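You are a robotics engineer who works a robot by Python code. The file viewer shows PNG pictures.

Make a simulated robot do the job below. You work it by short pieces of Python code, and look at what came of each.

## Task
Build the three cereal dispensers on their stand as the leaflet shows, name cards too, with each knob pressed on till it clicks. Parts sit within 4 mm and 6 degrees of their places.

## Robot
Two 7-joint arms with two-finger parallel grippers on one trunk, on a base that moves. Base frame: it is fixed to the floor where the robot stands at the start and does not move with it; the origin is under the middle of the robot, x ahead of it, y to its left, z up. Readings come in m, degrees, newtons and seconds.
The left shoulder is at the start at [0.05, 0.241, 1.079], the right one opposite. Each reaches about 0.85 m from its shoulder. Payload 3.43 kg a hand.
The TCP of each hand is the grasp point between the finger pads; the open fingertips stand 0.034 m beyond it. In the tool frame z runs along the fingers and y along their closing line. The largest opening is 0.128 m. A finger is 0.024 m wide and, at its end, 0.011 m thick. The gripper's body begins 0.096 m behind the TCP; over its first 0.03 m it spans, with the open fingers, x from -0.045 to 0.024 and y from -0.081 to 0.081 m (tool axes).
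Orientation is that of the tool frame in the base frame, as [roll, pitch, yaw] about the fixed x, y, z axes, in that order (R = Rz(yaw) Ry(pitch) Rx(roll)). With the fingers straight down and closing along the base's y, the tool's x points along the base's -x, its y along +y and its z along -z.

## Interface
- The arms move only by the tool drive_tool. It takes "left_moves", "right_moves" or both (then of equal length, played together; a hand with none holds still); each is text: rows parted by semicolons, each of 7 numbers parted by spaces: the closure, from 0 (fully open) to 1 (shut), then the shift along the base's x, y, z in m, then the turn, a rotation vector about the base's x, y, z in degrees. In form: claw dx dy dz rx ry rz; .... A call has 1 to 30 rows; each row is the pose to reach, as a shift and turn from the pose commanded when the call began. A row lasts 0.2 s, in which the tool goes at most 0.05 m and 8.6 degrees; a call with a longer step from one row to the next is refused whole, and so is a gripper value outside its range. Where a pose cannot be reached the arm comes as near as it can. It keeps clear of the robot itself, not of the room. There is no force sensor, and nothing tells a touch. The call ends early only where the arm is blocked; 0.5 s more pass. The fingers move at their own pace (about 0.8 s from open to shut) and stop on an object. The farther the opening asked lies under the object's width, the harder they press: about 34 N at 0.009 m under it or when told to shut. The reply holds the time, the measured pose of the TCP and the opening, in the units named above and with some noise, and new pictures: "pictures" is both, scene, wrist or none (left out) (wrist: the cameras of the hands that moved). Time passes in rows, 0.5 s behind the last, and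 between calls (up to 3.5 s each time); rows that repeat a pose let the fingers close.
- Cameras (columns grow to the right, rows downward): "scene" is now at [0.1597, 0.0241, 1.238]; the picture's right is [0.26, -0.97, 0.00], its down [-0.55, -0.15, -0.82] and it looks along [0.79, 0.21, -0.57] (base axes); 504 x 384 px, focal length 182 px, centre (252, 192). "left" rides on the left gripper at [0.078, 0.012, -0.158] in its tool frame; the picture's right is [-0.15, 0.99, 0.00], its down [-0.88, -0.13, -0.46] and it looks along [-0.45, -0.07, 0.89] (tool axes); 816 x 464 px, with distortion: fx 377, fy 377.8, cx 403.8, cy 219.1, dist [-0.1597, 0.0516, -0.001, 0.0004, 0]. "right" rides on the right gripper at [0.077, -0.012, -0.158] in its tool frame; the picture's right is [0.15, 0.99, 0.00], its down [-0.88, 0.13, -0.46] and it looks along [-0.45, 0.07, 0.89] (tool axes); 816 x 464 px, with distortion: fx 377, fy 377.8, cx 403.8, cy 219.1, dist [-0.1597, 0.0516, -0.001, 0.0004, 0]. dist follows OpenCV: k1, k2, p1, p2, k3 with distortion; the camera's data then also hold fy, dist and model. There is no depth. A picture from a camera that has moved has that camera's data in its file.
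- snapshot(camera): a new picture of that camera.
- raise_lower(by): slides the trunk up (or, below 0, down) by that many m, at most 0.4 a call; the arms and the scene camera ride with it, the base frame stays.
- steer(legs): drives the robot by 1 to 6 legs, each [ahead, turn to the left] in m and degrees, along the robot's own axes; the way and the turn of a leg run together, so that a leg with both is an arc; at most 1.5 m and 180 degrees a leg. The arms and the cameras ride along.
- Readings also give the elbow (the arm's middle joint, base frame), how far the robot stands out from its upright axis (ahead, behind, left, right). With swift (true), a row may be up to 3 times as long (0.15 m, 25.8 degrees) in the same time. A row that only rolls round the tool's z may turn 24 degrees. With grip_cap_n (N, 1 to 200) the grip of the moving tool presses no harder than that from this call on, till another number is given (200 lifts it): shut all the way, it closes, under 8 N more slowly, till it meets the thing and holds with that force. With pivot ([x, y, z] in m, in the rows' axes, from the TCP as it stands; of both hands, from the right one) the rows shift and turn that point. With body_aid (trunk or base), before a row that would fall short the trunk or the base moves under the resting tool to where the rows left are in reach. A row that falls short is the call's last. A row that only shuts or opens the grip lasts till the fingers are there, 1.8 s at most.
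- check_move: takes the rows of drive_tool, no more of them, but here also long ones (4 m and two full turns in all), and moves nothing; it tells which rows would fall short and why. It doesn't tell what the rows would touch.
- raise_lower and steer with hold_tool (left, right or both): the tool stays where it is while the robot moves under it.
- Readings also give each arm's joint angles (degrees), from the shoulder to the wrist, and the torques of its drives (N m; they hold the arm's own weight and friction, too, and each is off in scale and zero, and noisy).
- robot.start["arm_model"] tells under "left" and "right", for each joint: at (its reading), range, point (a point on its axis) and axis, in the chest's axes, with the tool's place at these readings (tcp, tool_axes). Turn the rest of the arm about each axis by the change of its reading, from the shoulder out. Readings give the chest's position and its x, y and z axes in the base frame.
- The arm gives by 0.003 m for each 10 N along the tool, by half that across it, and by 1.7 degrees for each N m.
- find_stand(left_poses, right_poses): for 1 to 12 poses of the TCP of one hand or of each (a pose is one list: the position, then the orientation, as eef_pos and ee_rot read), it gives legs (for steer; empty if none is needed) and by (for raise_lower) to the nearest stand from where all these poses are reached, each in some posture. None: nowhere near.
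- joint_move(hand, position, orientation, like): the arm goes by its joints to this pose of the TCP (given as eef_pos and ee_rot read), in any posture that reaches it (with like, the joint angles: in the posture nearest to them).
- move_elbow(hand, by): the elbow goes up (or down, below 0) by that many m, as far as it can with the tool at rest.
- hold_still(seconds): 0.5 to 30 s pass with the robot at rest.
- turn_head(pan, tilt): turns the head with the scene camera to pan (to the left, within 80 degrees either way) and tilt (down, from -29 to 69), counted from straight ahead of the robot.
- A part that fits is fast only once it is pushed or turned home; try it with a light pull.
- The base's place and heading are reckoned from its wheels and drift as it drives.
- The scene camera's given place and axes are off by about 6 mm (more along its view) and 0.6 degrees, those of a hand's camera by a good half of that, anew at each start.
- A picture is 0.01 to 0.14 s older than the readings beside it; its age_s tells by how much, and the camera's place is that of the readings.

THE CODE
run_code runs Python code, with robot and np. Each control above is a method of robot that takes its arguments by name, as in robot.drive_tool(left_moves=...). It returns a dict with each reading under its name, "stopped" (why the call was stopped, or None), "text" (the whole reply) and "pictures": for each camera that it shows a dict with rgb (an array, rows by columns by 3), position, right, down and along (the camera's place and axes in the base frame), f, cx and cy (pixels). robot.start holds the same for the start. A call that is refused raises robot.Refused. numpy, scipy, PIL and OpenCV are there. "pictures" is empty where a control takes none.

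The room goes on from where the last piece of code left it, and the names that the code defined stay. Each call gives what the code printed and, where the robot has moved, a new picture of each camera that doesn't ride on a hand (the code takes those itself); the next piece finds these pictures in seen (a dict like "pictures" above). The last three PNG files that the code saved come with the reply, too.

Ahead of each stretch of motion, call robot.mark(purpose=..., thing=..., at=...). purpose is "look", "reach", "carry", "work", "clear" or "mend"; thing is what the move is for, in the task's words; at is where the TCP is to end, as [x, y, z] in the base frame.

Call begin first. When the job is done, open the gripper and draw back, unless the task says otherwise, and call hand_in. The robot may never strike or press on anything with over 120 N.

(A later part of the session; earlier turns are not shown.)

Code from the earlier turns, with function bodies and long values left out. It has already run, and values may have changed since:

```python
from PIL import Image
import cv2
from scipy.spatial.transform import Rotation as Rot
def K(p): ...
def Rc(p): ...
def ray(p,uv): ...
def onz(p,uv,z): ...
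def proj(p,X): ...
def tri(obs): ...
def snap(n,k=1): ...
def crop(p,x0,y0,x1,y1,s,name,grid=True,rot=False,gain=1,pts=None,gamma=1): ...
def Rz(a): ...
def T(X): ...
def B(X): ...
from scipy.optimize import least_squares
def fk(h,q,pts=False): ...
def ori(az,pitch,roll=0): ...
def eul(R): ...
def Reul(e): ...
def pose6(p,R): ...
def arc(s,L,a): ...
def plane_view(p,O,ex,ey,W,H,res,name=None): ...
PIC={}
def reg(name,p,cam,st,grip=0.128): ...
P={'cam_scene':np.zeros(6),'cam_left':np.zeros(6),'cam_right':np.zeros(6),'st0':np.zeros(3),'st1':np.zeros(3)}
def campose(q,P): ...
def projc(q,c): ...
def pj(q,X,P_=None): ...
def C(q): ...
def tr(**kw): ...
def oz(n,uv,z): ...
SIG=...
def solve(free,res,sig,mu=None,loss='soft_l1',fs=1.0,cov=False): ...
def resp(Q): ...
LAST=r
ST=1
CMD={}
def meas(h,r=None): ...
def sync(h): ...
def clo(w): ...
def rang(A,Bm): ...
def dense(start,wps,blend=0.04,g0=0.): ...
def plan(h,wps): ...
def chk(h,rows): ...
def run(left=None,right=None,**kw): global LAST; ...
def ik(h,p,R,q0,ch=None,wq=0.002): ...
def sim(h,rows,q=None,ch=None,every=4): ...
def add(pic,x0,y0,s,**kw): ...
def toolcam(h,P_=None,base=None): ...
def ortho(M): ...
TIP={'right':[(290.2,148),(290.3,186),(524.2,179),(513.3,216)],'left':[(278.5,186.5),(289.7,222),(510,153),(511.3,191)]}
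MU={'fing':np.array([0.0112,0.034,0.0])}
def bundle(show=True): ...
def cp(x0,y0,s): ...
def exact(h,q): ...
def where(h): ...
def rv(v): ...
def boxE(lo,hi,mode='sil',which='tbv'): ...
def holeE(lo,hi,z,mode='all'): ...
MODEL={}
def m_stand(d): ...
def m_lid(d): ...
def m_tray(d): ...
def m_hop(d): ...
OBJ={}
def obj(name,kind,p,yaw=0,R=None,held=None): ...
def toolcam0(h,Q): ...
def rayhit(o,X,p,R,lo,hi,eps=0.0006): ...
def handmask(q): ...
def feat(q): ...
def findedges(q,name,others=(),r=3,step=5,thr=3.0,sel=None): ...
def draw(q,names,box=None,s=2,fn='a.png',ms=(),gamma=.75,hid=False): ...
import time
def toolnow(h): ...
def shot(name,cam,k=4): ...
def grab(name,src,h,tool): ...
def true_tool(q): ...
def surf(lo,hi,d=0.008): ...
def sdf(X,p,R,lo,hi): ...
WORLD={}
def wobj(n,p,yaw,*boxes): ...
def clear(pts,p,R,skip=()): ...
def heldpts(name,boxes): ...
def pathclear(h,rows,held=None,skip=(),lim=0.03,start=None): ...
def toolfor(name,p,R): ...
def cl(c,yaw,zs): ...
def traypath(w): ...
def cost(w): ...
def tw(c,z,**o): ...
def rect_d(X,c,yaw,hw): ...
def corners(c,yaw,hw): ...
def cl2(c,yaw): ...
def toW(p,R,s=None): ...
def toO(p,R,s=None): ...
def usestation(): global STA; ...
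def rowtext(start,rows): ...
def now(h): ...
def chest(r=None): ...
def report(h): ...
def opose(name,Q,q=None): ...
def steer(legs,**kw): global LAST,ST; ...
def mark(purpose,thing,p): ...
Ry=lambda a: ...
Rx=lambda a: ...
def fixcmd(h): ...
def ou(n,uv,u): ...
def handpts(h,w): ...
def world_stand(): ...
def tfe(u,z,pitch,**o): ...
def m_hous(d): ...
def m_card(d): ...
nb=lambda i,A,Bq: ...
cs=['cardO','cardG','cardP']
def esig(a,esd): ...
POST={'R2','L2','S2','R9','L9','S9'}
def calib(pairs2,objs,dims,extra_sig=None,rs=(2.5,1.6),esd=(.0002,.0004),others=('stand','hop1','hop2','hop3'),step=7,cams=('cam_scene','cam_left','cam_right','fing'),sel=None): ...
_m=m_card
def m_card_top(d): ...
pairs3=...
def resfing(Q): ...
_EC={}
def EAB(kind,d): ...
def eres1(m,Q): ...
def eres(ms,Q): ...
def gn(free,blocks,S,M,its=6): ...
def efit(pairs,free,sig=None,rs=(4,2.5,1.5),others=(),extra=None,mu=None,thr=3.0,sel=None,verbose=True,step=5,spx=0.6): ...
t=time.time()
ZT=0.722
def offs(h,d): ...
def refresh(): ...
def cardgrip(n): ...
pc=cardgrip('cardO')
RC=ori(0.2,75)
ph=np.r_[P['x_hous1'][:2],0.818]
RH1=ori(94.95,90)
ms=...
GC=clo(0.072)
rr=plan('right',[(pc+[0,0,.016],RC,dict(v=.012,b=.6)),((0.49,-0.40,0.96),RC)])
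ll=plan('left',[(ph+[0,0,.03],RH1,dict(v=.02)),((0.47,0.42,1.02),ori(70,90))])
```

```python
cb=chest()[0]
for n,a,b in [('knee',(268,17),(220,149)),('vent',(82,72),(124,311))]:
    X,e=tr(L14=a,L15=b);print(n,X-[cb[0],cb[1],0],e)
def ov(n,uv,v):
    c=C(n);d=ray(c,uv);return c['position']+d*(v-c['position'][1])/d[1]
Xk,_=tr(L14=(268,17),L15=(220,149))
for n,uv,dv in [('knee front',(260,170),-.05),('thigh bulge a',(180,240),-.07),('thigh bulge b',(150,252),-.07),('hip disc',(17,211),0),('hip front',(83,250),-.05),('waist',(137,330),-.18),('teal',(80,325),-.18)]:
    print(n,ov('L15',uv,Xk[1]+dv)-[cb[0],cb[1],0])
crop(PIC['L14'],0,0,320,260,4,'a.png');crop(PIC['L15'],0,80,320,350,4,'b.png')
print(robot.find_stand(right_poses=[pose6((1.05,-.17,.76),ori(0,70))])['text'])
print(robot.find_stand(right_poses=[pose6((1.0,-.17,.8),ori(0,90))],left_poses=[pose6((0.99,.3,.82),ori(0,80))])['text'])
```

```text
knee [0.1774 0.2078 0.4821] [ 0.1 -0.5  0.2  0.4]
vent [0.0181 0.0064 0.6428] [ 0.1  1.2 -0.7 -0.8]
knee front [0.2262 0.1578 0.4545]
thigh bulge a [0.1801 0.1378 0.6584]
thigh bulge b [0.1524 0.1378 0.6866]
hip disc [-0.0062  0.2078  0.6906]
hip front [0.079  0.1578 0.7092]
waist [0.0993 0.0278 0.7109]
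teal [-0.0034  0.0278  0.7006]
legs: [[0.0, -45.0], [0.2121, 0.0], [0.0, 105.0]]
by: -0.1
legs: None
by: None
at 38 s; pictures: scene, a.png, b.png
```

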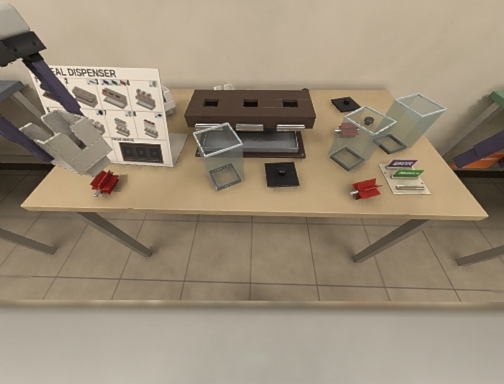

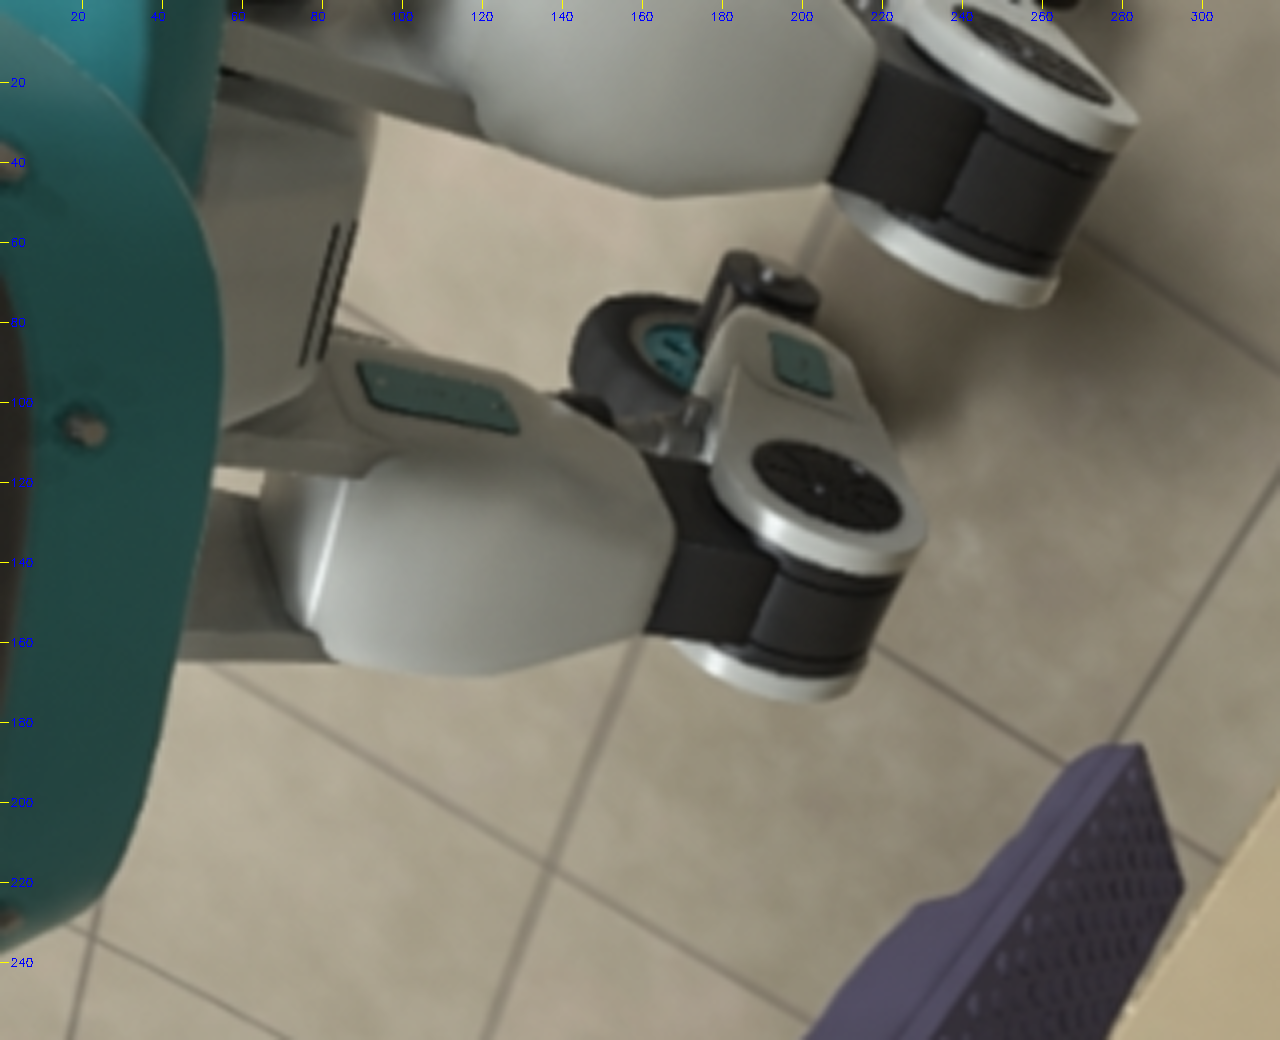

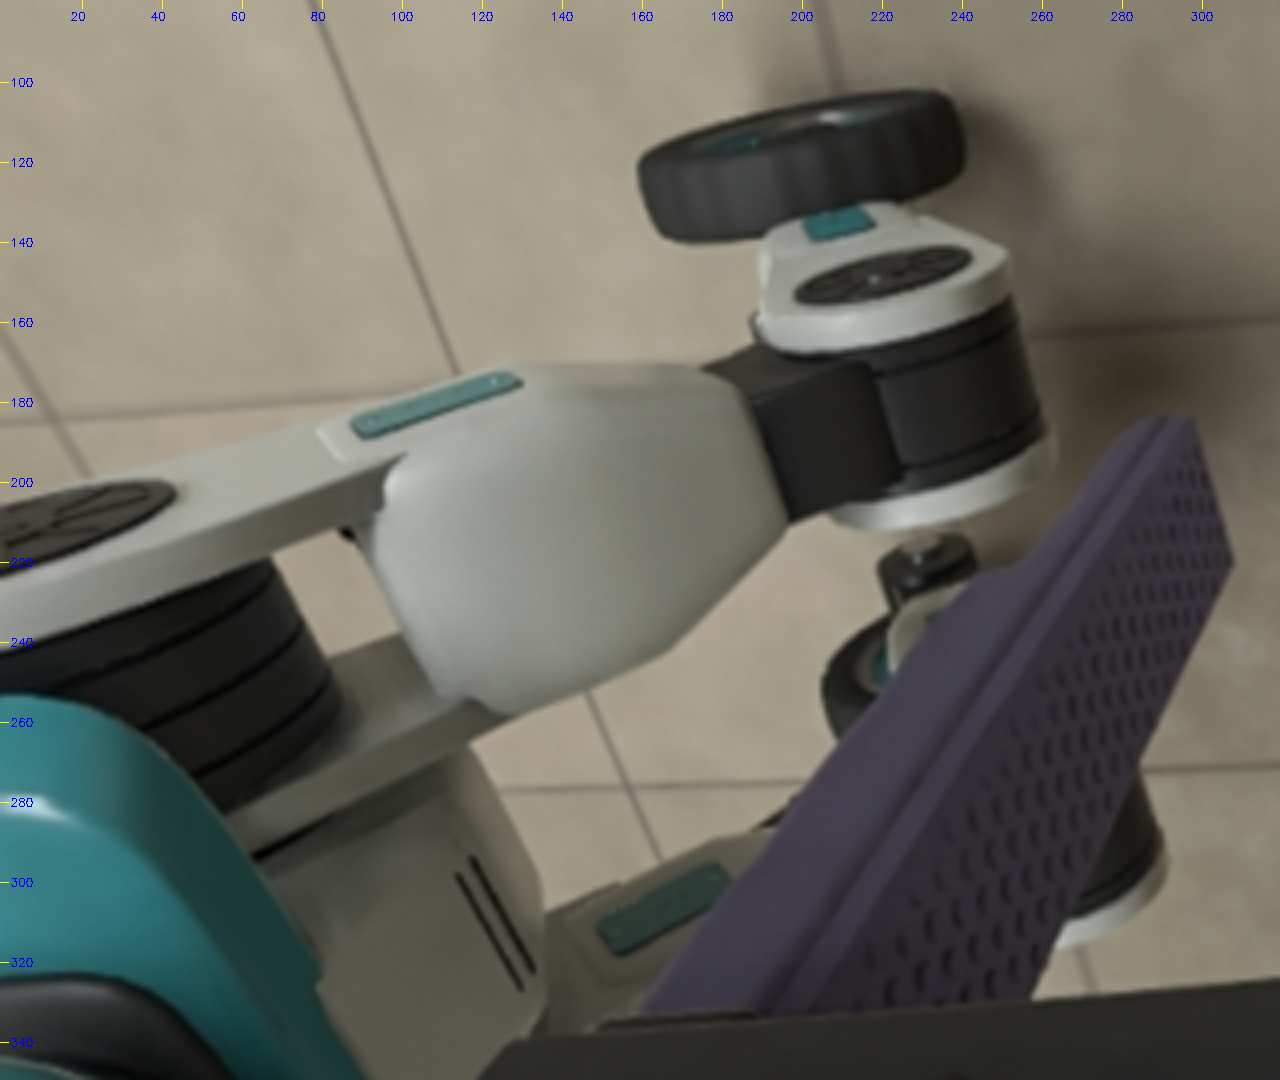

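```python
c14=cp(0,0,4);c15=cp(0,80,4);A=chest()[1]
def body(X): return (X-[cb[0],cb[1],0])@A
for n,a,b in [('low inner',(828,181),(790,521)),('kink',(662,197),(670,650)),('upper inner',(480,130),(500,712)),('low outer',(876,58),(745,400)),('knee disc',(1040,48),(875,280)),('vent lo',(322,358),(534,973)),('vent hi',(354,222),(472,857)),('waist corner',(378,115),(470,748))]:
    X,e=tr(L14=c14(*a),L15=c15(*b));print(n,body(X),e)
# right thigh, seen from inside in L14: profile on the plane y=-0.09
for xy in [(400,455),(520,380),(640,455),(676,530),(470,676),(330,655),(262,500)]:
    print(xy,[np.round(body(ov('L14',c14(*xy),cb[1]+y)),3) for y in (-0.09,-0.15,-0.2)])
print('table edge',ou('S2',(252,269.5),0.487),[oz('S2',(u,v),ZT) for u,v in ((252,269.5),(60,264.5),(440,273.5))])
print(ou('S0',(252,276),0.487),ou('S0',(252,271),0.487))
print('edge',oz('R15',(100,223),ZT),oz('R15',(580,278),ZT),oz('L15',(315,10),ZT),oz('L15',(357,310),ZT))
```

```text
low inner [0.1101 0.1027 0.4909] [ 0.  -0.2  0.1  0.2]
kink [0.0753 0.0762 0.5529] [-0.   0.3 -0.2 -0.2]
upper inner [0.0253 0.0775 0.5995] [-0.  -0.3  0.2  0.2]
low outer [0.1062 0.16   0.4878] [-0.   0.1 -0.1 -0.1]
knee disc [0.1491 0.1921 0.429 ] [-0.1  1.  -0.6 -0.9]
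vent lo [ 0.0187 -0.0231  0.6391] [ 0.1  0.6 -0.4 -0.4]
vent hi [0.0129 0.0316 0.6328] [ 0.   0.2 -0.1 -0.1]
waist corner [-0.0337  0.0435  0.5661] [ 0.1  1.4 -0.8 -0.9]
(400, 455) [array([ 0.01 , -0.09 ,  0.564]), array([-0.045, -0.149,  0.473]), array([-0.092, -0.198,  0.397])]
(520, 380) [array([-0.014, -0.09 ,  0.446]), array([-0.073, -0.148,  0.338]), array([-0.122, -0.197,  0.248])]
(640, 455) [array([ 0.056, -0.092,  0.443]), array([ 0.007, -0.15 ,  0.335]), array([-0.034, -0.199,  0.245])]
(676, 530) [array([ 0.106, -0.093,  0.488]), array([ 0.064, -0.152,  0.386]), array([ 0.029, -0.201,  0.301])]
(470, 676) [array([ 0.125, -0.093,  0.67 ]), array([ 0.086, -0.152,  0.595]), array([ 0.053, -0.202,  0.532])]
(330, 655) [array([ 0.09 , -0.092,  0.703]), array([ 0.046, -0.151,  0.632]), array([ 0.009, -0.2  ,  0.573])]
(262, 500) [array([ 0.013, -0.09 ,  0.644]), array([-0.043, -0.149,  0.565]), array([-0.089, -0.198,  0.499])]
table edge [0.487  0.0798 0.7138] [array([0.4853, 0.0797, 0.722 ]), array([0.4849, 0.5672, 0.722 ]), array([ 0.4877, -0.38  ,  0.722 ])]
[0.487  0.0184 0.6888] [0.487  0.0183 0.716 ]
edge [ 0.4907 -0.1898  0.722 ] [ 0.4937 -0.5982  0.722 ] [0.487  0.4467 0.722 ] [0.4861 0.1307 0.722 ]
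at 38 s; pictures: none, as the robot has not moved
```

```python
def lift(by,**kw):
    global LAST
    pre={h:now(h) for h in CMD};z0=LAST['chest position'][2]
    LAST=robot.raise_lower(by=by,**kw)
    for h in CMD:
        p,R=now(h);CMD[h]=(CMD[h][0]+p-pre[h][0],R@pre[h][1].T@CMD[h][1])
    print('chest',chest()[0],eul(chest()[1]),LAST['stopped'],LAST['trunk travel left (down, up)'])
def steer(legs,**kw):
    global LAST,ST
    pre={h:now(h) for h in CMD}
    LAST=robot.steer(legs=legs,**kw);ST+=1;P['st%d'%ST]=P['st%d'%(ST-1)].copy();SIG['st%d'%ST]=np.array([.02,.02,.03])
    for h in CMD:
        p,R=now(h);D=R@pre[h][1].T;CMD[h]=(p+D@(CMD[h][0]-pre[h][0]),D@CMD[h][1])
    print('base',chest()[0],eul(chest()[1]),LAST['stopped'],LAST['stands out'],LAST['clock'])
lift(0.09)
c,A=chest();s0=np.array([c[0],c[1],eul(A)[2]])
sol=least_squares(lambda w:(arc(arc(s0,w[1],w[0]),w[1],-s0[2]-w[0])-[0.352,0.10,0])[:2],[13,0.14]).x;print(sol,LAST['clock'])
steer([[float(sol[1]),float(sol[0])],[float(sol[1]),float(-s0[2]-sol[0])]])
print(CMD)
```

```text
chest [0.0683 0.0644 1.1755] [-0.0015  0.012   1.4717] None [-0.349, 0.052]
[12.0935  0.1433] 40.1
base [0.3419 0.0977 1.1759] [-0.0051  0.0091  0.6502] None [0.482, 0.28, 0.575, 0.607] 43.0
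{'left': (array([0.7502, 0.447 , 1.1106]), array([[ 0.3551,  0.9348, -0.0004],
       [ 0.9348, -0.3551, -0.0002],
       [-0.0003, -0.0003, -1.    ]])), 'right': (array([ 0.7577, -0.3723,  1.0488]), array([[ 0.9655, -0.0104,  0.2604],
       [-0.01  , -0.9999, -0.0027],
       [ 0.2604, -0.    , -0.9655]]))}
at 43 s; pictures: scene
```

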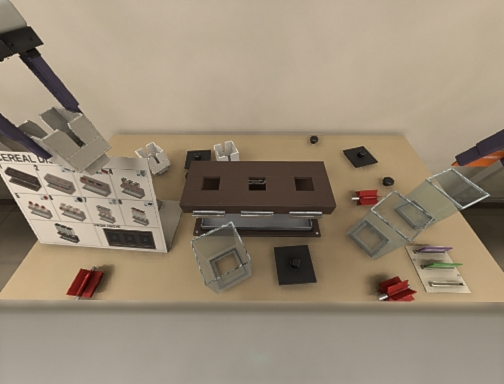

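```python
shot('R19','right',6);shot('L19','left',6);shot('S19','scene',6);POST|={'R19','L19','S19'}
oth=('stand','hop1','hop2','hop3','trayS')
ms=efit([(a,b) for a in ('R19','L19','S19') for b in ('stand','lid1','lid2','hop1','hop2','hop3')],['st3'],rs=(8,5,3,1.6),others=oth)
usestation()
MODEL['card']=_m
obj('cardH','card',(0,0,0),held='right')
def heldinit(name,kind,h,p,R,q):
    tp,tR=true_tool(q);obj(name,kind,tR.T@(np.array(p)-tp),R=tR.T@R,held=h)
heldinit('cardH','card','right',(0.581,-0.4336,0.768),Rz(0.3),PIC['R17'])
heldinit('housH','hous','left',(0.5514,0.342,0.826),Rz(94.95),PIC['L17'])
ms=efit([('L18','housH'),('L19','housH')],['x_housH'],{'x_housH':np.array([.003,.003,.003,.01,.01,.01])},rs=(5,3,1.6))
draw('L19',['housH','stand','hous3'],fn='a.png',ms=ms);draw('R19',['cardH','stand','hop3','lid2'],fn='b.png');draw('S19',['stand','hop1','hous3','lid2'],(100,110,504,310),4,'c.png')
```

```text
R19/stand n118 0.51 | R19/lid1 n33 0.52 | R19/hop2 n86 0.18 | R19/hop3 n143 0.19 | L19/stand n43 0.25 | L19/lid2 n9 0.49 | L19/hop1 n10 0.48 | S19/stand n143 0.26 | S19/lid1 n26 0.44 | S19/lid2 n18 0.14 | S19/hop1 n64 0.40 | S19/hop2 n47 0.41 | S19/hop3 n36 0.68
st3 [ 0.0012  0.0038 -0.0011] sd [0.1 0.  0.2]
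L18/housH n169 0.13 | L19/housH n131 0.20
x_housH [ 0.0005  0.     -0.008 ] rpy [179.6   -0.05  -0.12] sd [0.1 0.1 0.1 2.7 1.9 1.7]
at 43 s; pictures: a.png, b.png, c.png
```

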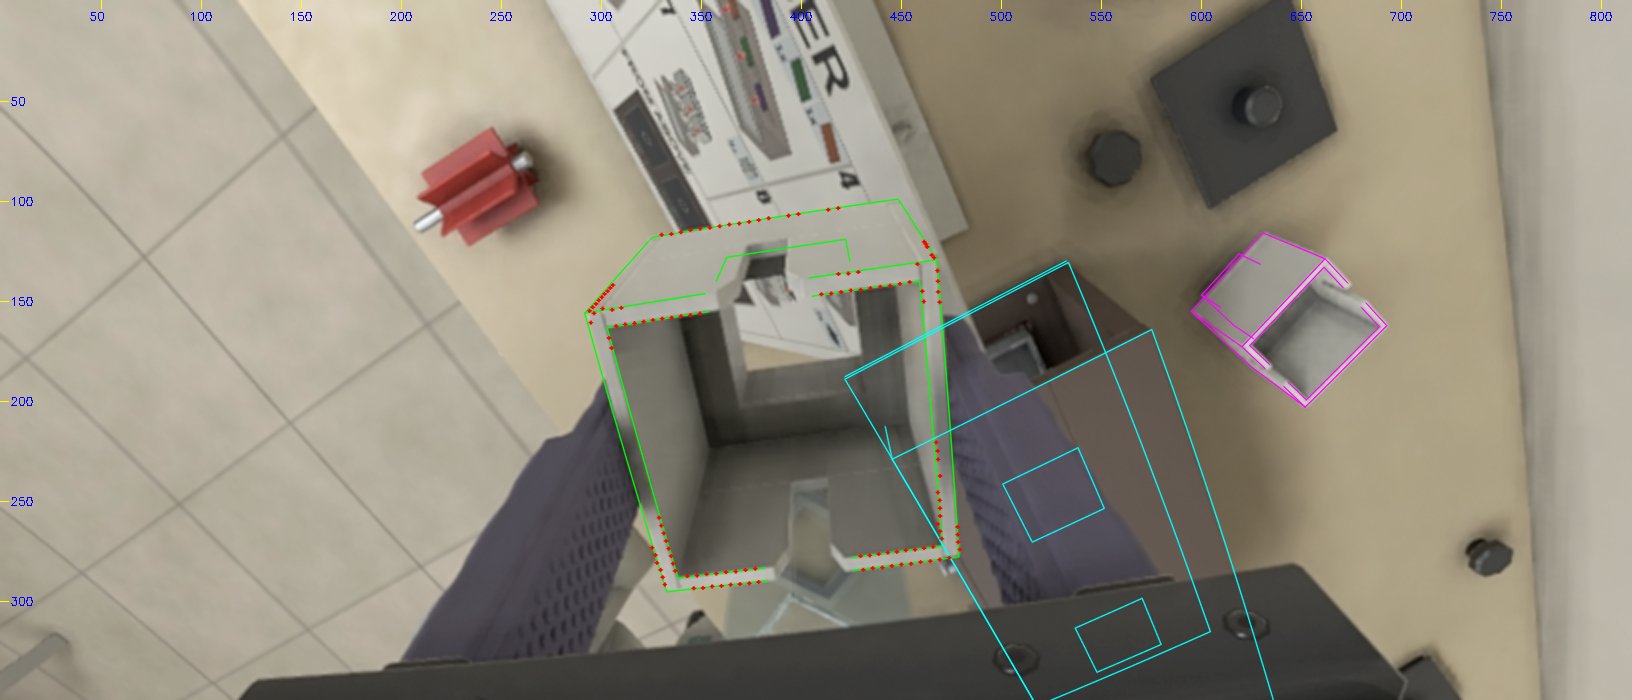

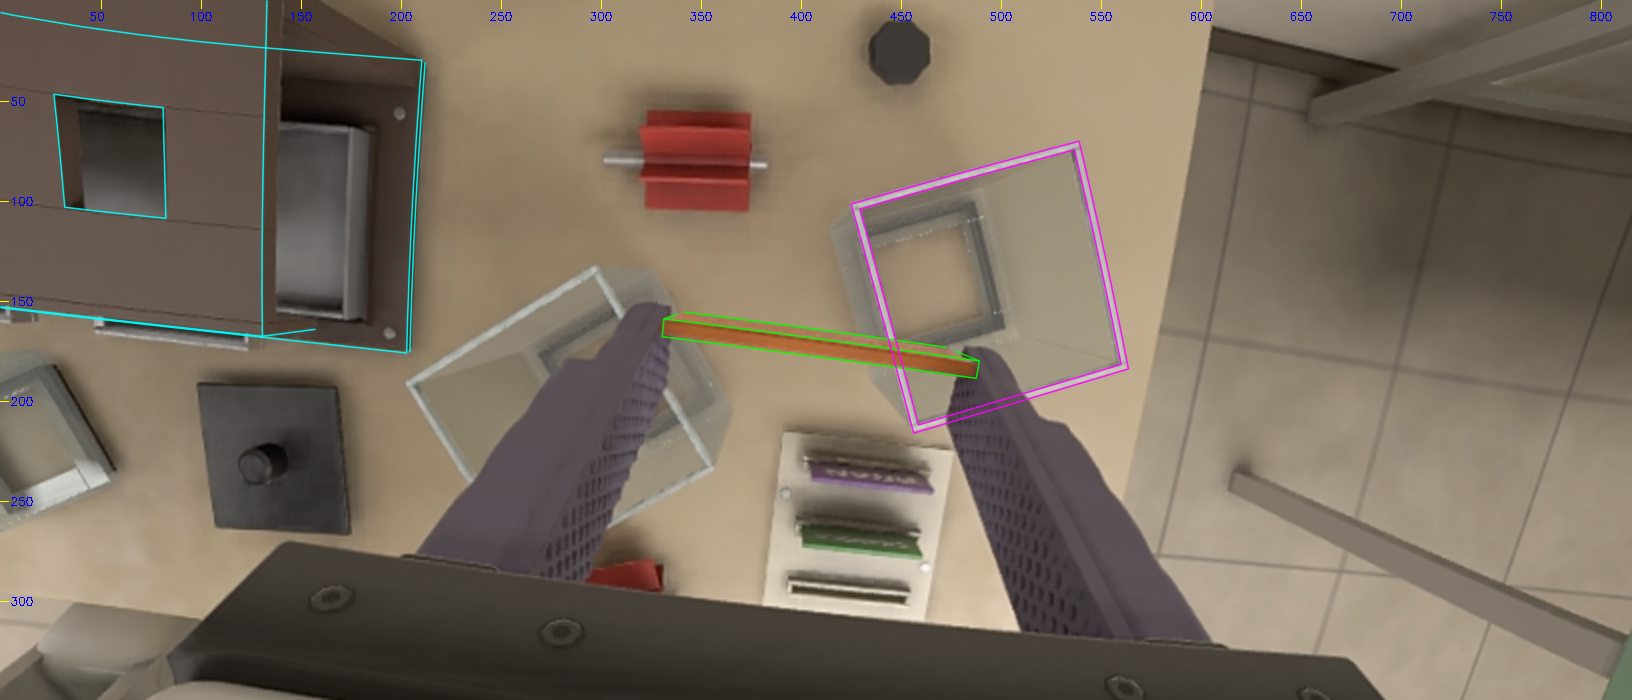

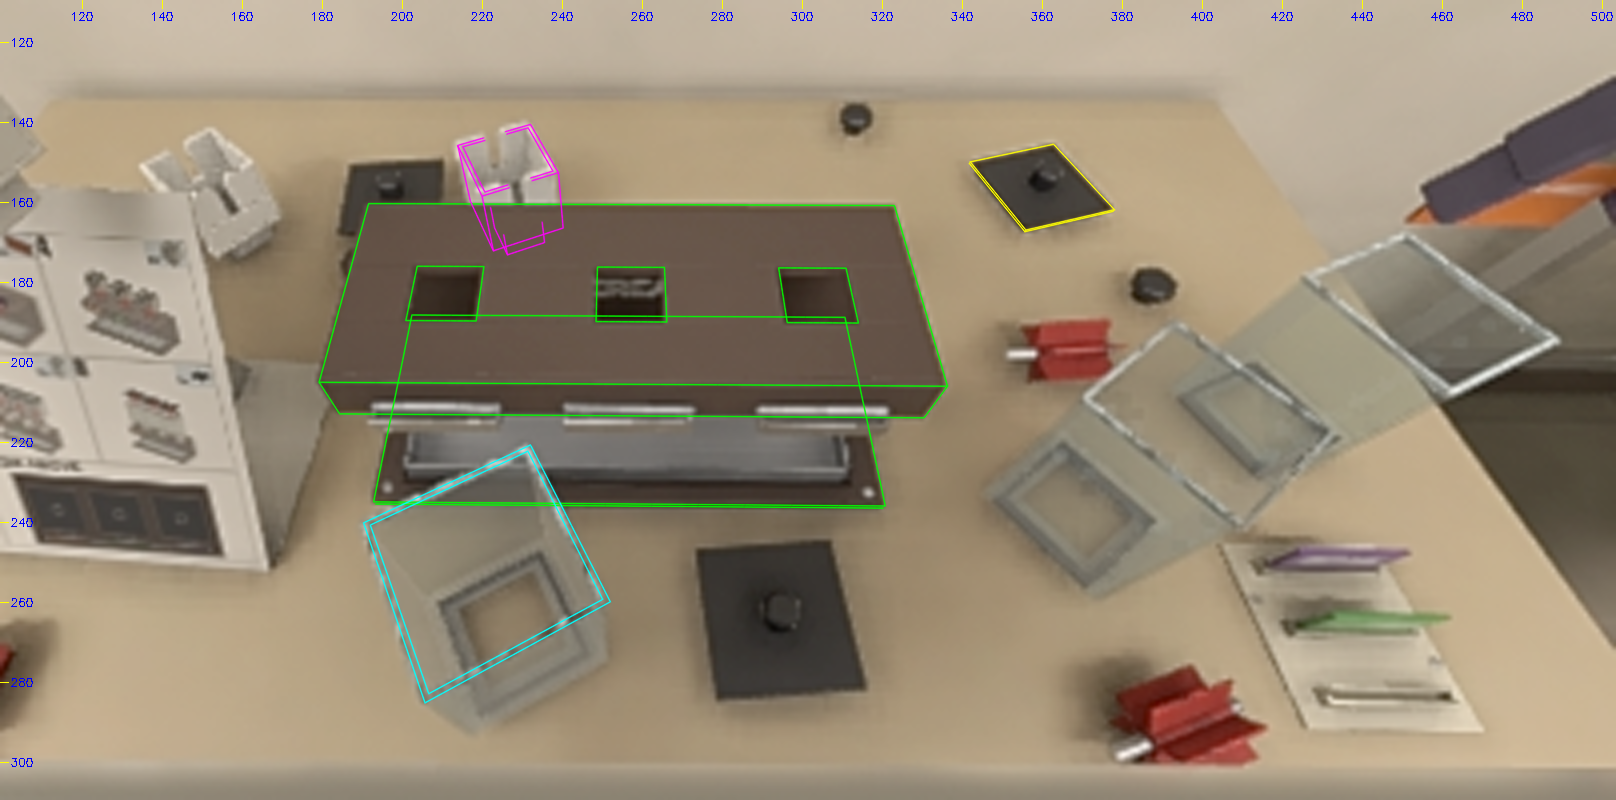

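```python
_ms=m_stand
def m_stand2(d):
    E,O=_ms(d[:9]);f,pit=d[0],d[4];hd,hw,ht,hb=d[9:];I=np.eye(3);O=O[:4]
    for k in (-1,0,1):
        lo,hi=(-f-hd,k*pit-hw,-hb),(-f,k*pit+hw,-ht)
        E+=[e for e in boxE(lo,hi,'sil') if not(e[0][0]==-f and e[1][0]==-f)]+[(np.array([-f,lo[1],-ht]),np.array([-f,hi[1],-ht]),I[2],I[2],'all')]
        O.append((lo,hi))
    return E,O
MODEL['stand']=m_stand2;P['d_stand']=np.r_[P['d_stand'][:9],0.0135,0.0447,0.0302,0.0443]
def world_stand():
    f,b,w,h,pit,fa,bf,bz,tz=P['d_stand'][:9];p=P['x_stand'][:3];yaw=np.degrees(P['x_stand'][5])
    wobj('stand',p,yaw,((-f,-w,-.013),(b,w,0)),((-f,-w,-fa),(-f+.006,w,0)),((b-.019,-w,-bz),(b,w,0)))
    wobj('holders',p,yaw,*[((-f-.0135,k*pit-.0447,-.044),(-f,k*pit+.0447,-.03)) for k in (-1,0,1)])
    wobj('standbase',p,yaw,((-bf,-w,-tz),(b,w,-bz)))
world_stand()
for a in ('R11','R12','R13','R14','L15'): SIG['e_'+a]=np.r_[[.0007]*3,[.001]*3]
ms=efit([(a,'stand') for a in ('R11','R12','R13','R14','L15')],['d_stand']+['e_'+a for a in ('R11','R12','R13','R14','L15')],{'d_stand':np.r_[[1e-5]*9,[.002]*4]},rs=(4,2,1.6),others=('trayS',))
draw('R13',['stand'],(80,130,470,280),4,'a.png',ms)
sx=P['x_stand'];uf=sx[0]-P['d_stand'][0];zt_=sx[2]-P['d_stand'][11]
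c=cp(140,100,5)
for k,xy in dict(sbl=(190,172),sbr=(1342,307),sfr=(1337,385),sfl=(172,242)).items(): print(k,oz('R11',c(*xy),zt_-.002)-[uf,sx[1]-.135,0])
ub=oz('R11',c(1342,307),zt_-.002)[0];print('floor',ou('R11',c(800,285),ub),ou('R11',c(1300,350),ub), 'top',zt_)
P['d_card']=np.array([.002,.0395,.042])
ms=efit([('R18','cardH'),('R19','cardH')],['x_cardH'],{'x_cardH':np.array([.002,.001,.001,.003,.05,.003])},rs=(3,2,1.5),step=3)
print(opose('cardH',P)[0]-CMD['right'][0],eul(opose('cardH',P)[1]))
draw('R18',['cardH'],(300,130,520,220),7,'b.png',ms)
```

```text
R11/stand n278 0.25 | R12/stand n276 0.14 | R13/stand n275 0.20 | R14/stand n315 0.18 | L15/stand n92 0.19
d_stand [0.0762 0.0897 0.2095 0.025  0.1349 0.0444 0.1001 0.1516 0.1564 0.0136 0.0453 0.0314 0.0443] sd [0.  0.  0.  0.  0.  0.  0.  0.  0.  0.  0.1 0.1 0.2]
sbl [-0.0038  0.0418  0.8484]
sbr [-0.0034 -0.0403  0.8484]
sfr [-0.009  -0.0406  0.8484]
sfl [-0.0091  0.0417  0.8484]
floor [ 0.7351 -0.0398  0.839 ] [ 0.7351 -0.0768  0.8388] top 0.8503614544353532
R18/cardH n87 0.14 | R19/cardH n87 0.11
x_cardH [0.0127 0.     0.0132] rpy [-179.9   -15.53    0.42] sd [0.3 1.  0.9 3.  2.4 2. ]
[ 0.0157 -0.0003 -0.0094] [ 0.2161  0.4352 -1.1518]
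at 43 s; pictures: a.png, b.png
```

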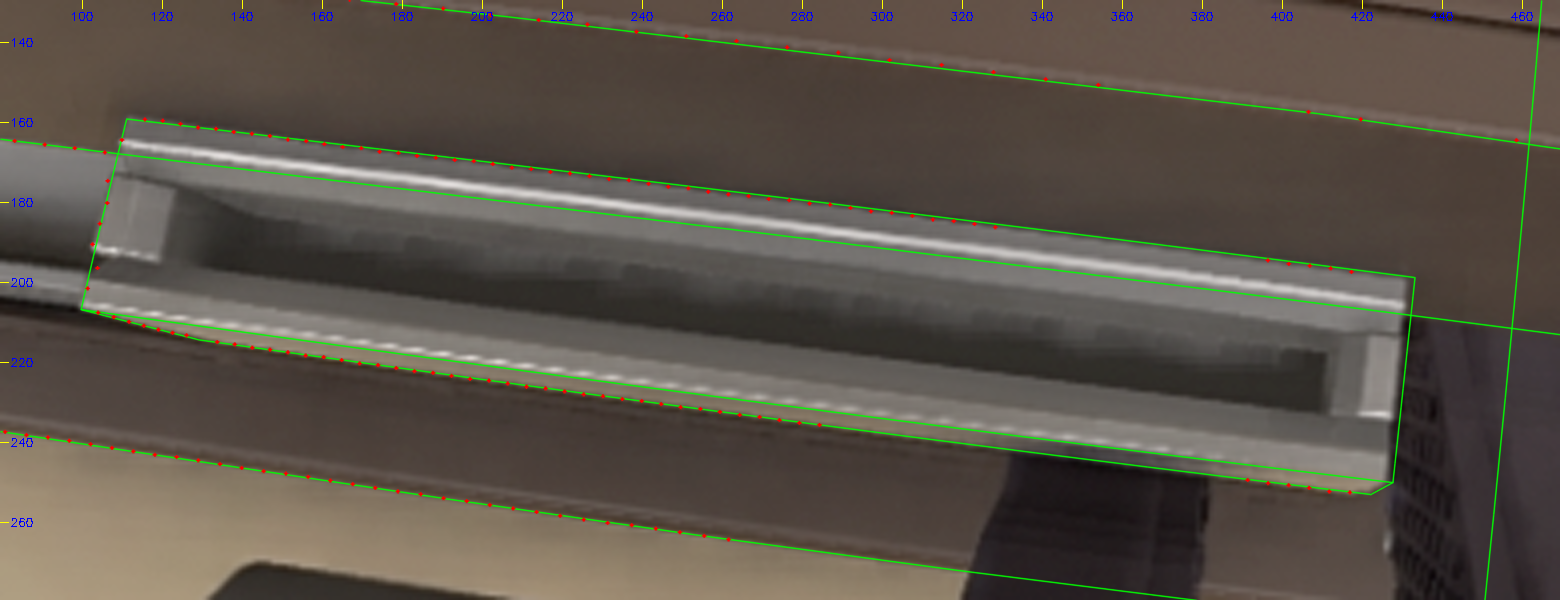

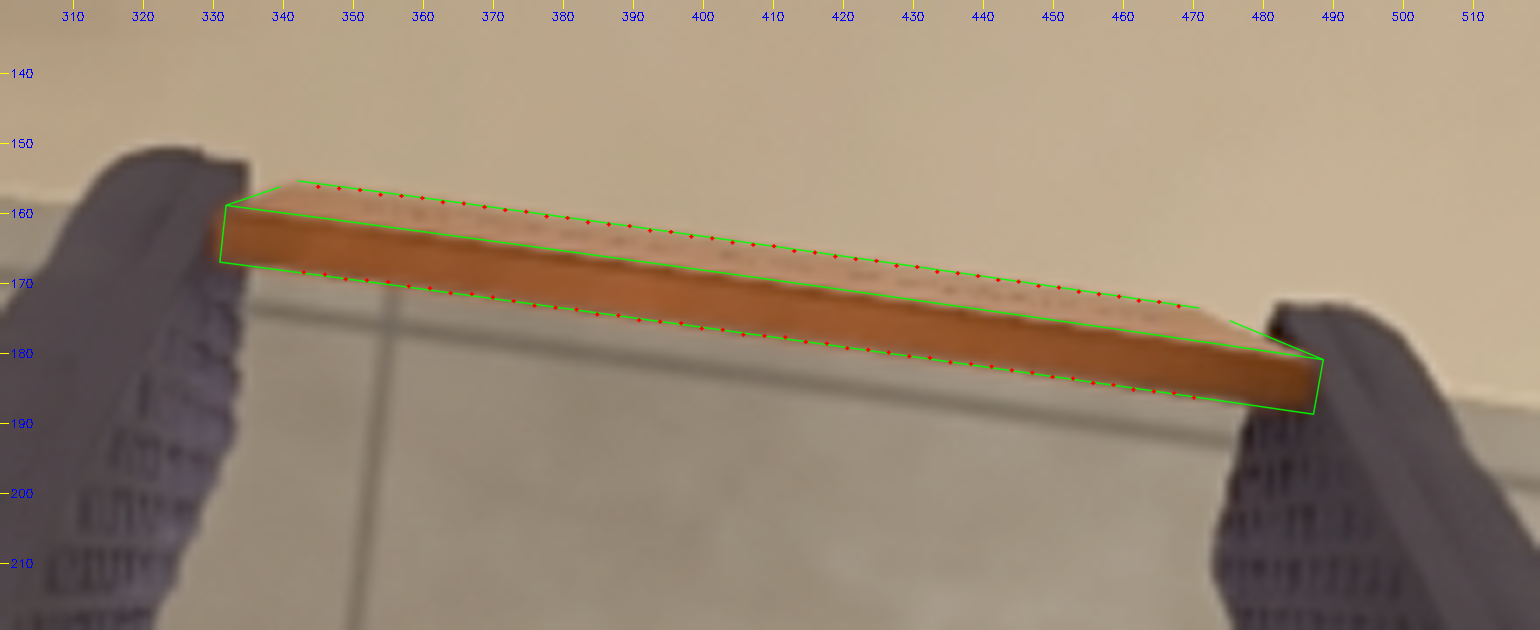

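```python
P['x_cardH'][1]=-0.0003
def standpt(du,dv,dz):
    x=P['x_stand'];return x[:3]+rv(x[3:])@[du,dv,dz]
SYAW=np.degrees(P['x_stand'][5]);PIT=P['d_stand'][4]
def cardw(k,du,dz,**o): return (*toolfor('cardH',standpt(-P['d_stand'][0]-0.0064+du,k*PIT,-0.001+dz),Rz(SYAW)),o)
for n in ('cardO','hous1'): WORLD.pop(n,None)
CP=heldpts('cardH',[((-.002,-.0395,-.042),(.002,.0395,0))])
rr=plan('right',[cardw(0,-.02,.11,b=2),cardw(1,-.012,.06,b=1.2),cardw(1,-.005,.018,v=.015)])
pathclear('right',rr,(CP,.079));sim('right',rr);chk('right',rr)
```

```text
clear: held-holders 5mm@17, fing-stand 6mm@17, held-stand 9mm@17, fing-hop1 19mm@17, fing-holders 24mm@17
0 [ 0.755 -0.329  1.045] [117.  88. -99. 114. -89.  93.  28.] err 0.0 elbow [ 0.431 -0.448  1.188]
4 [ 0.733 -0.168  1.028] [ 115.   70. -100.  132.  -88.   88.   62.] err 0.0 elbow [ 0.515 -0.423  1.225]
8 [ 0.711 -0.007  1.011] [112.  37. -98. 131. -89.  84.  94.] err 0.0 elbow [ 0.643 -0.306  1.27 ]
12 [0.7   0.151 0.979] [108.   4. -98. 111. -91.  82. 108.] err 0.0 elbow [ 0.695 -0.137  1.267]
16 [0.709 0.231 0.922] [ 101.  -12. -103.   94.  -95.   78.  106.] err 0.0 elbow [ 0.693 -0.055  1.228]
17 [0.711 0.231 0.908] [ 100.  -12. -105.   93.  -97.   77.  107.] err 0.0 elbow [ 0.694 -0.054  1.22 ]
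18 rows: every row is in reach
at 43 s; pictures: scene
```

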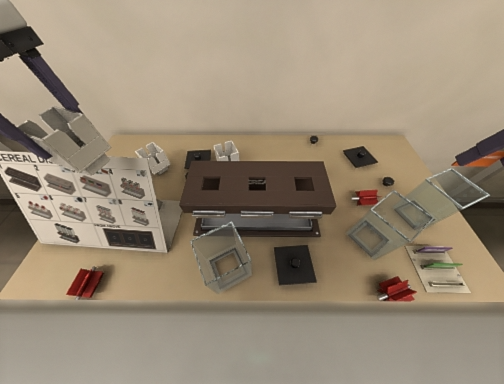

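```python
def err(h):
    p,R=now(h);return p-CMD[h][0],Rot.from_matrix(R@CMD[h][1].T).as_rotvec()
def learn(h,k=0.4):
    "take part of the remaining error as an offset of my record of the commanded pose"
    dp,dr=err(h);CMD[h]=(CMD[h][0]+k*dp,rv(k*dr)@CMD[h][1])
VIS={}
def locate(name,h,objs=('stand',),others=('trayS',),rs=(7,4,2.5,1.6),k=4,sig=(.0015,.0015)):
    q=shot(name,h,k);P['e_'+name]=np.zeros(6);p0,R0_=true_tool(q)
    ms=efit([(name,o) for o in objs],['e_'+name],{'e_'+name:np.r_[[sig[0]]*3,[sig[1]]*3]},rs=rs,others=others)
    p,R=true_tool(q);VIS[h]=(p-p0,R@R0_.T);print('vis offset mm',np.round(1000*(p-p0),1),np.round(Rot.from_matrix(VIS[h][1]).as_rotvec(degrees=True),2));return ms
def vis(h,w): return (w[0]-VIS[h][0],VIS[h][1].T@w[1],*w[2:])
def rel(name,pic):
    p,R=opose(name,P,PIC[pic]);x=P['x_stand'];Rs=rv(x[3:]);return Rs.T@(p-x[:3]),eul(Rs.T@R)
mark('carry','orange name card',cardw(1,0,0)[0])
run(right=rr)
ms=locate('R20','right',others=('trayS','cardH','hop1'))
print(rel('cardH','R20'),'want',-P['d_stand'][0]-0.0064,PIT)
draw('R20',['stand','cardH'],fn='a.png',ms=ms);crop(PIC['R20'],300,120,520,230,7,'b.png')
```

```text
right at [0.7104 0.2323 0.9098] err mm [-0.7  1.7  1.7] deg [-0.03  0.22  0.01] w 0.0789 
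   q [99.7, -12.0, -104.7, 93.2, -96.4, 77.2, 106.7] tq [9.43, 0.88, 5.16, -0.91, -0.32, 0.11, 0.2] elbow [ 0.6932 -0.0569  1.2205] chest z 1.1762 stopped: None
R20/stand n300 0.31
vis offset mm [ 0.9 -3.3 -1.2] [0.07 0.13 0.07]
(array([-0.0874,  0.1334,  0.0174]), array([0.0426, 0.3504, 0.0859])) want -0.08255796422850038 0.1349375108067424
at 47 s; pictures: scene, a.png, b.png
```

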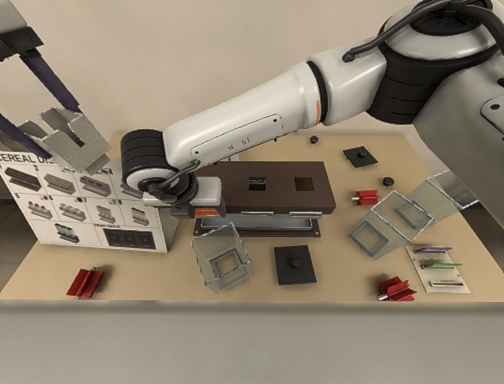

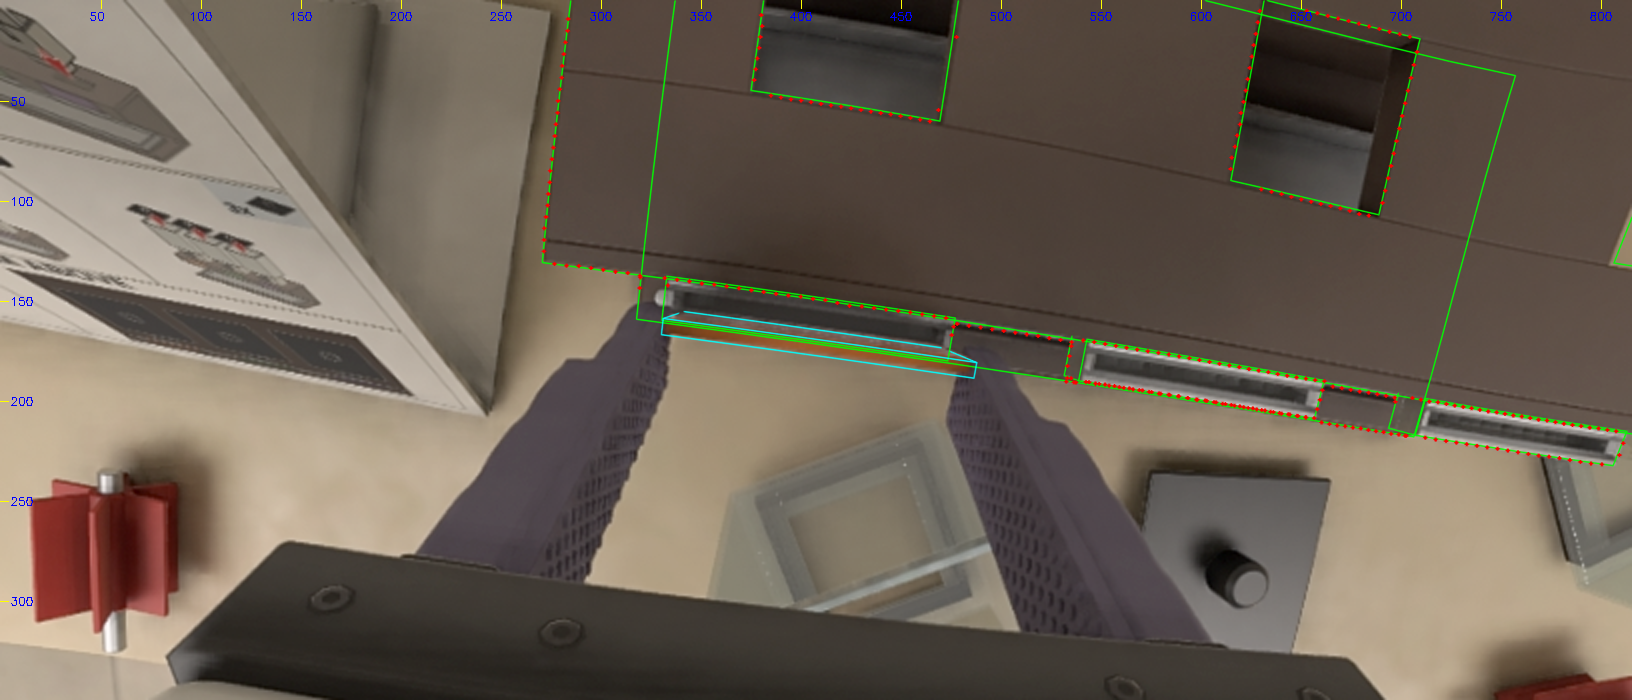

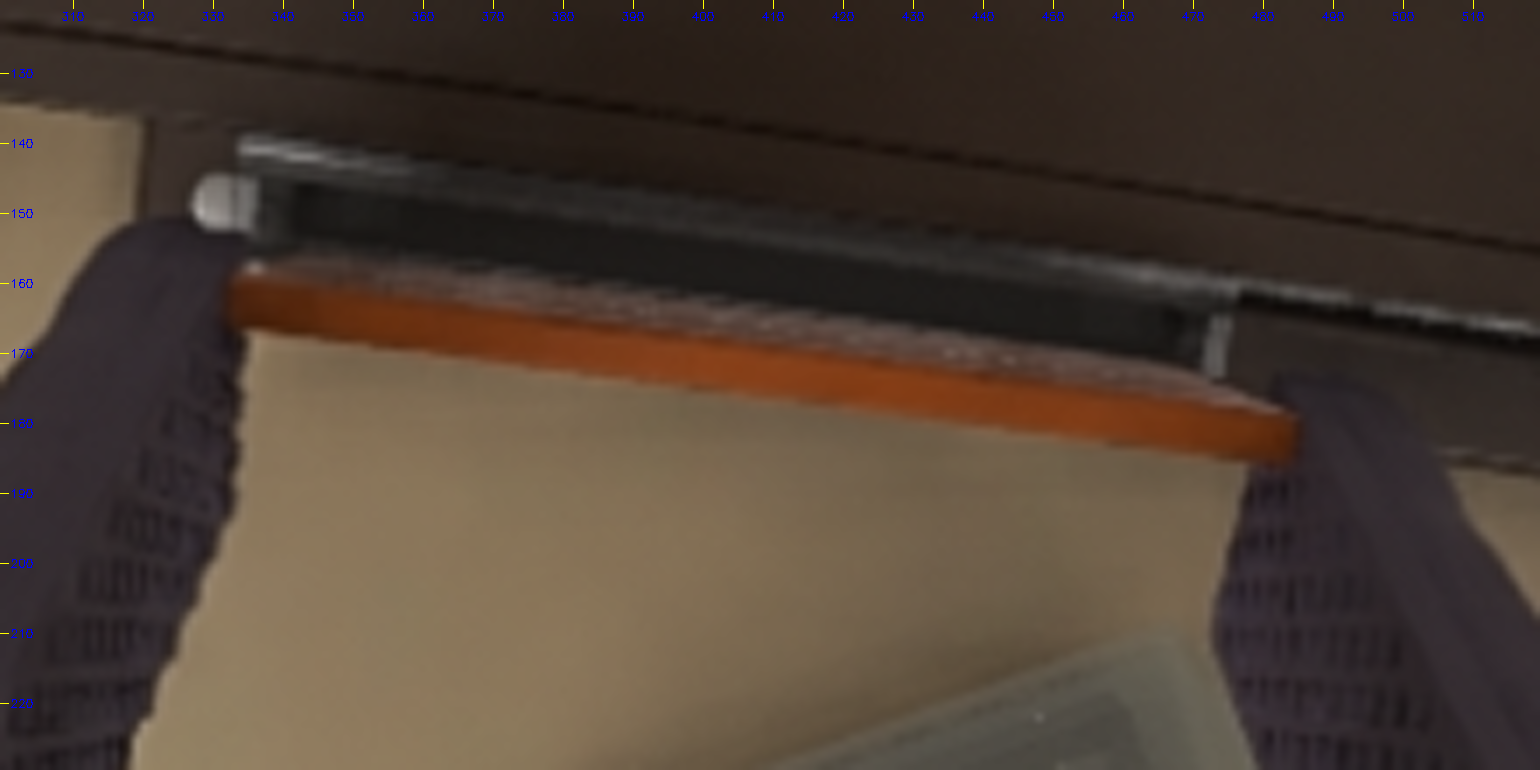

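```python
learn('right',.7)
def cardin(k,tag):
    rr=plan('right',[vis('right',cardw(k,-.0004,.0145,n=1,b=0)),vis('right',cardw(k,-.0002,.0125,n=1,b=0)),vis('right',cardw(k,0,.001,v=.005))])
    run(right=rr)
    ms=locate(tag,'right',others=('trayS','cardH','hop1'))
    print(rel('cardH',tag),'want',-P['d_stand'][0]-0.0064,k*PIT)
    crop(PIC[tag],300,120,520,230,7,'b.png',gamma=.7)
cardin(1,'R21')
```

```text
right at [0.7146 0.2321 0.897 ] err mm [-0.7 -1.8  4.7] deg [ 0.08 -0.55 -0.05] w 0.0789 
   q [98.5, -12.8, -106.2, 92.1, -98.2, 76.2, 107.1] tq [5.43, -0.46, 2.96, -0.41, 0.16, -0.76, 0.16] elbow [ 0.6949 -0.0511  1.2119] chest z 1.1762 stopped: None
R21/stand n293 0.20
vis offset mm [ 0.4 -1.5 -0.2] [0.1  0.04 0.13]
(array([-0.0836,  0.135 ,  0.0059]), array([ 0.1048, -0.638 ,  0.0072])) want -0.08255796422850038 0.1349375108067424
at 48 s; pictures: scene, b.png
```

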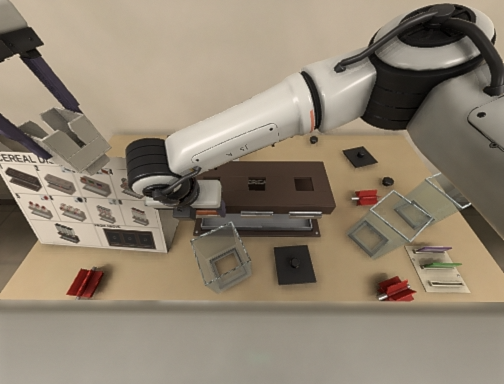

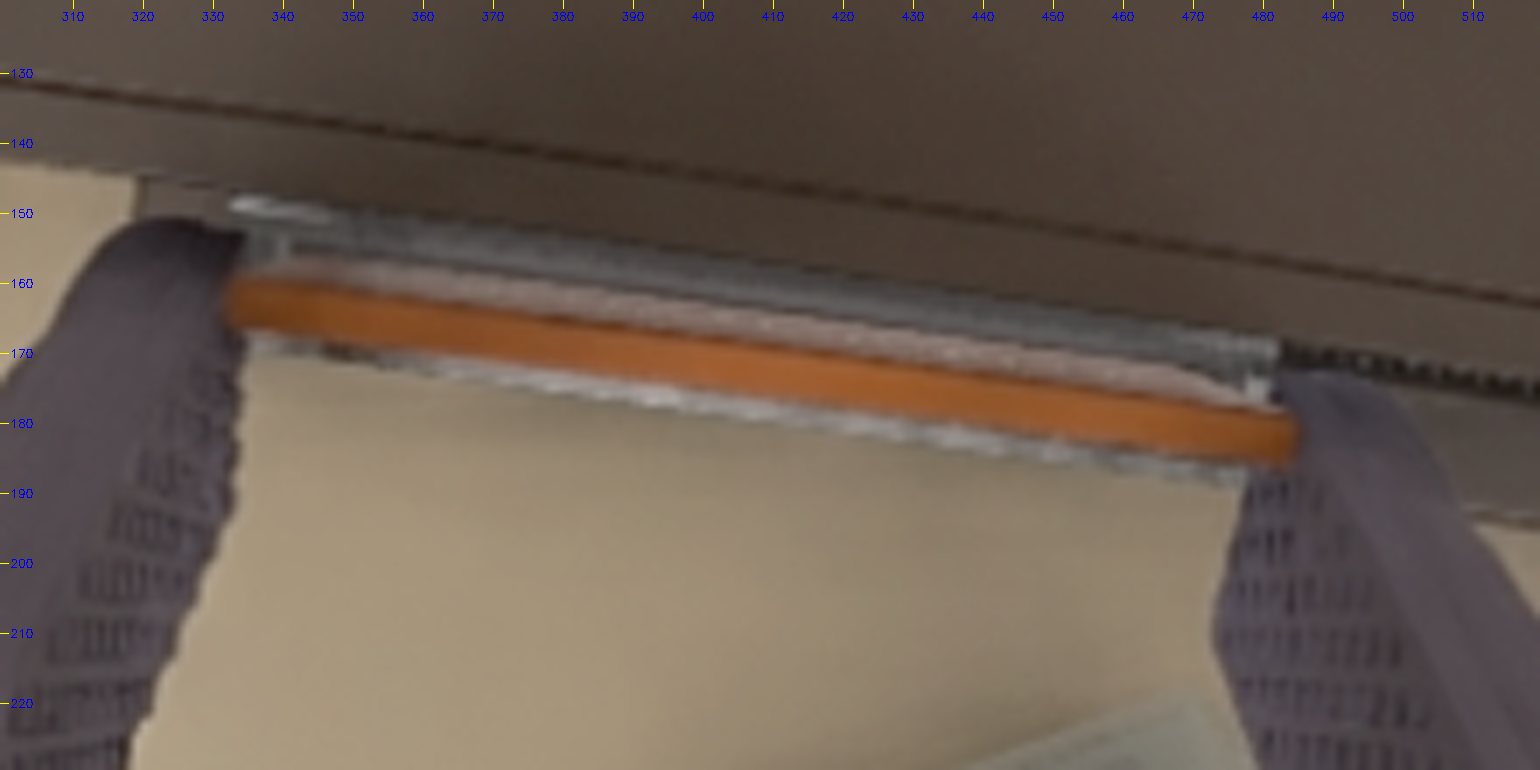

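```python
def stack(names,box,s,fn,gamma=.7,vertical=True):
    x0,y0,x1,y1=box;ims=[]
    for n in names:
        crop(PIC[n],x0,y0,x1,y1,s,'t.png',gamma=gamma);im=np.array(Image.open('t.png'));cv2.putText(im,n,(40,50),0,.8,(255,255,255),2);ims.append(im)
    Image.fromarray(np.vstack(ims) if vertical else np.hstack(ims)).save(fn)
stack(['R18','R19','R20','R21'],(310,140,510,195),7,'a.png')
shot('S21','scene',6);draw('S21',['cardH','stand'],(160,180,250,235),14,'b.png');crop(PIC['S21'],160,180,250,235,14,'c.png')
```

```text
at 48 s; pictures: a.png, b.png, c.png
```

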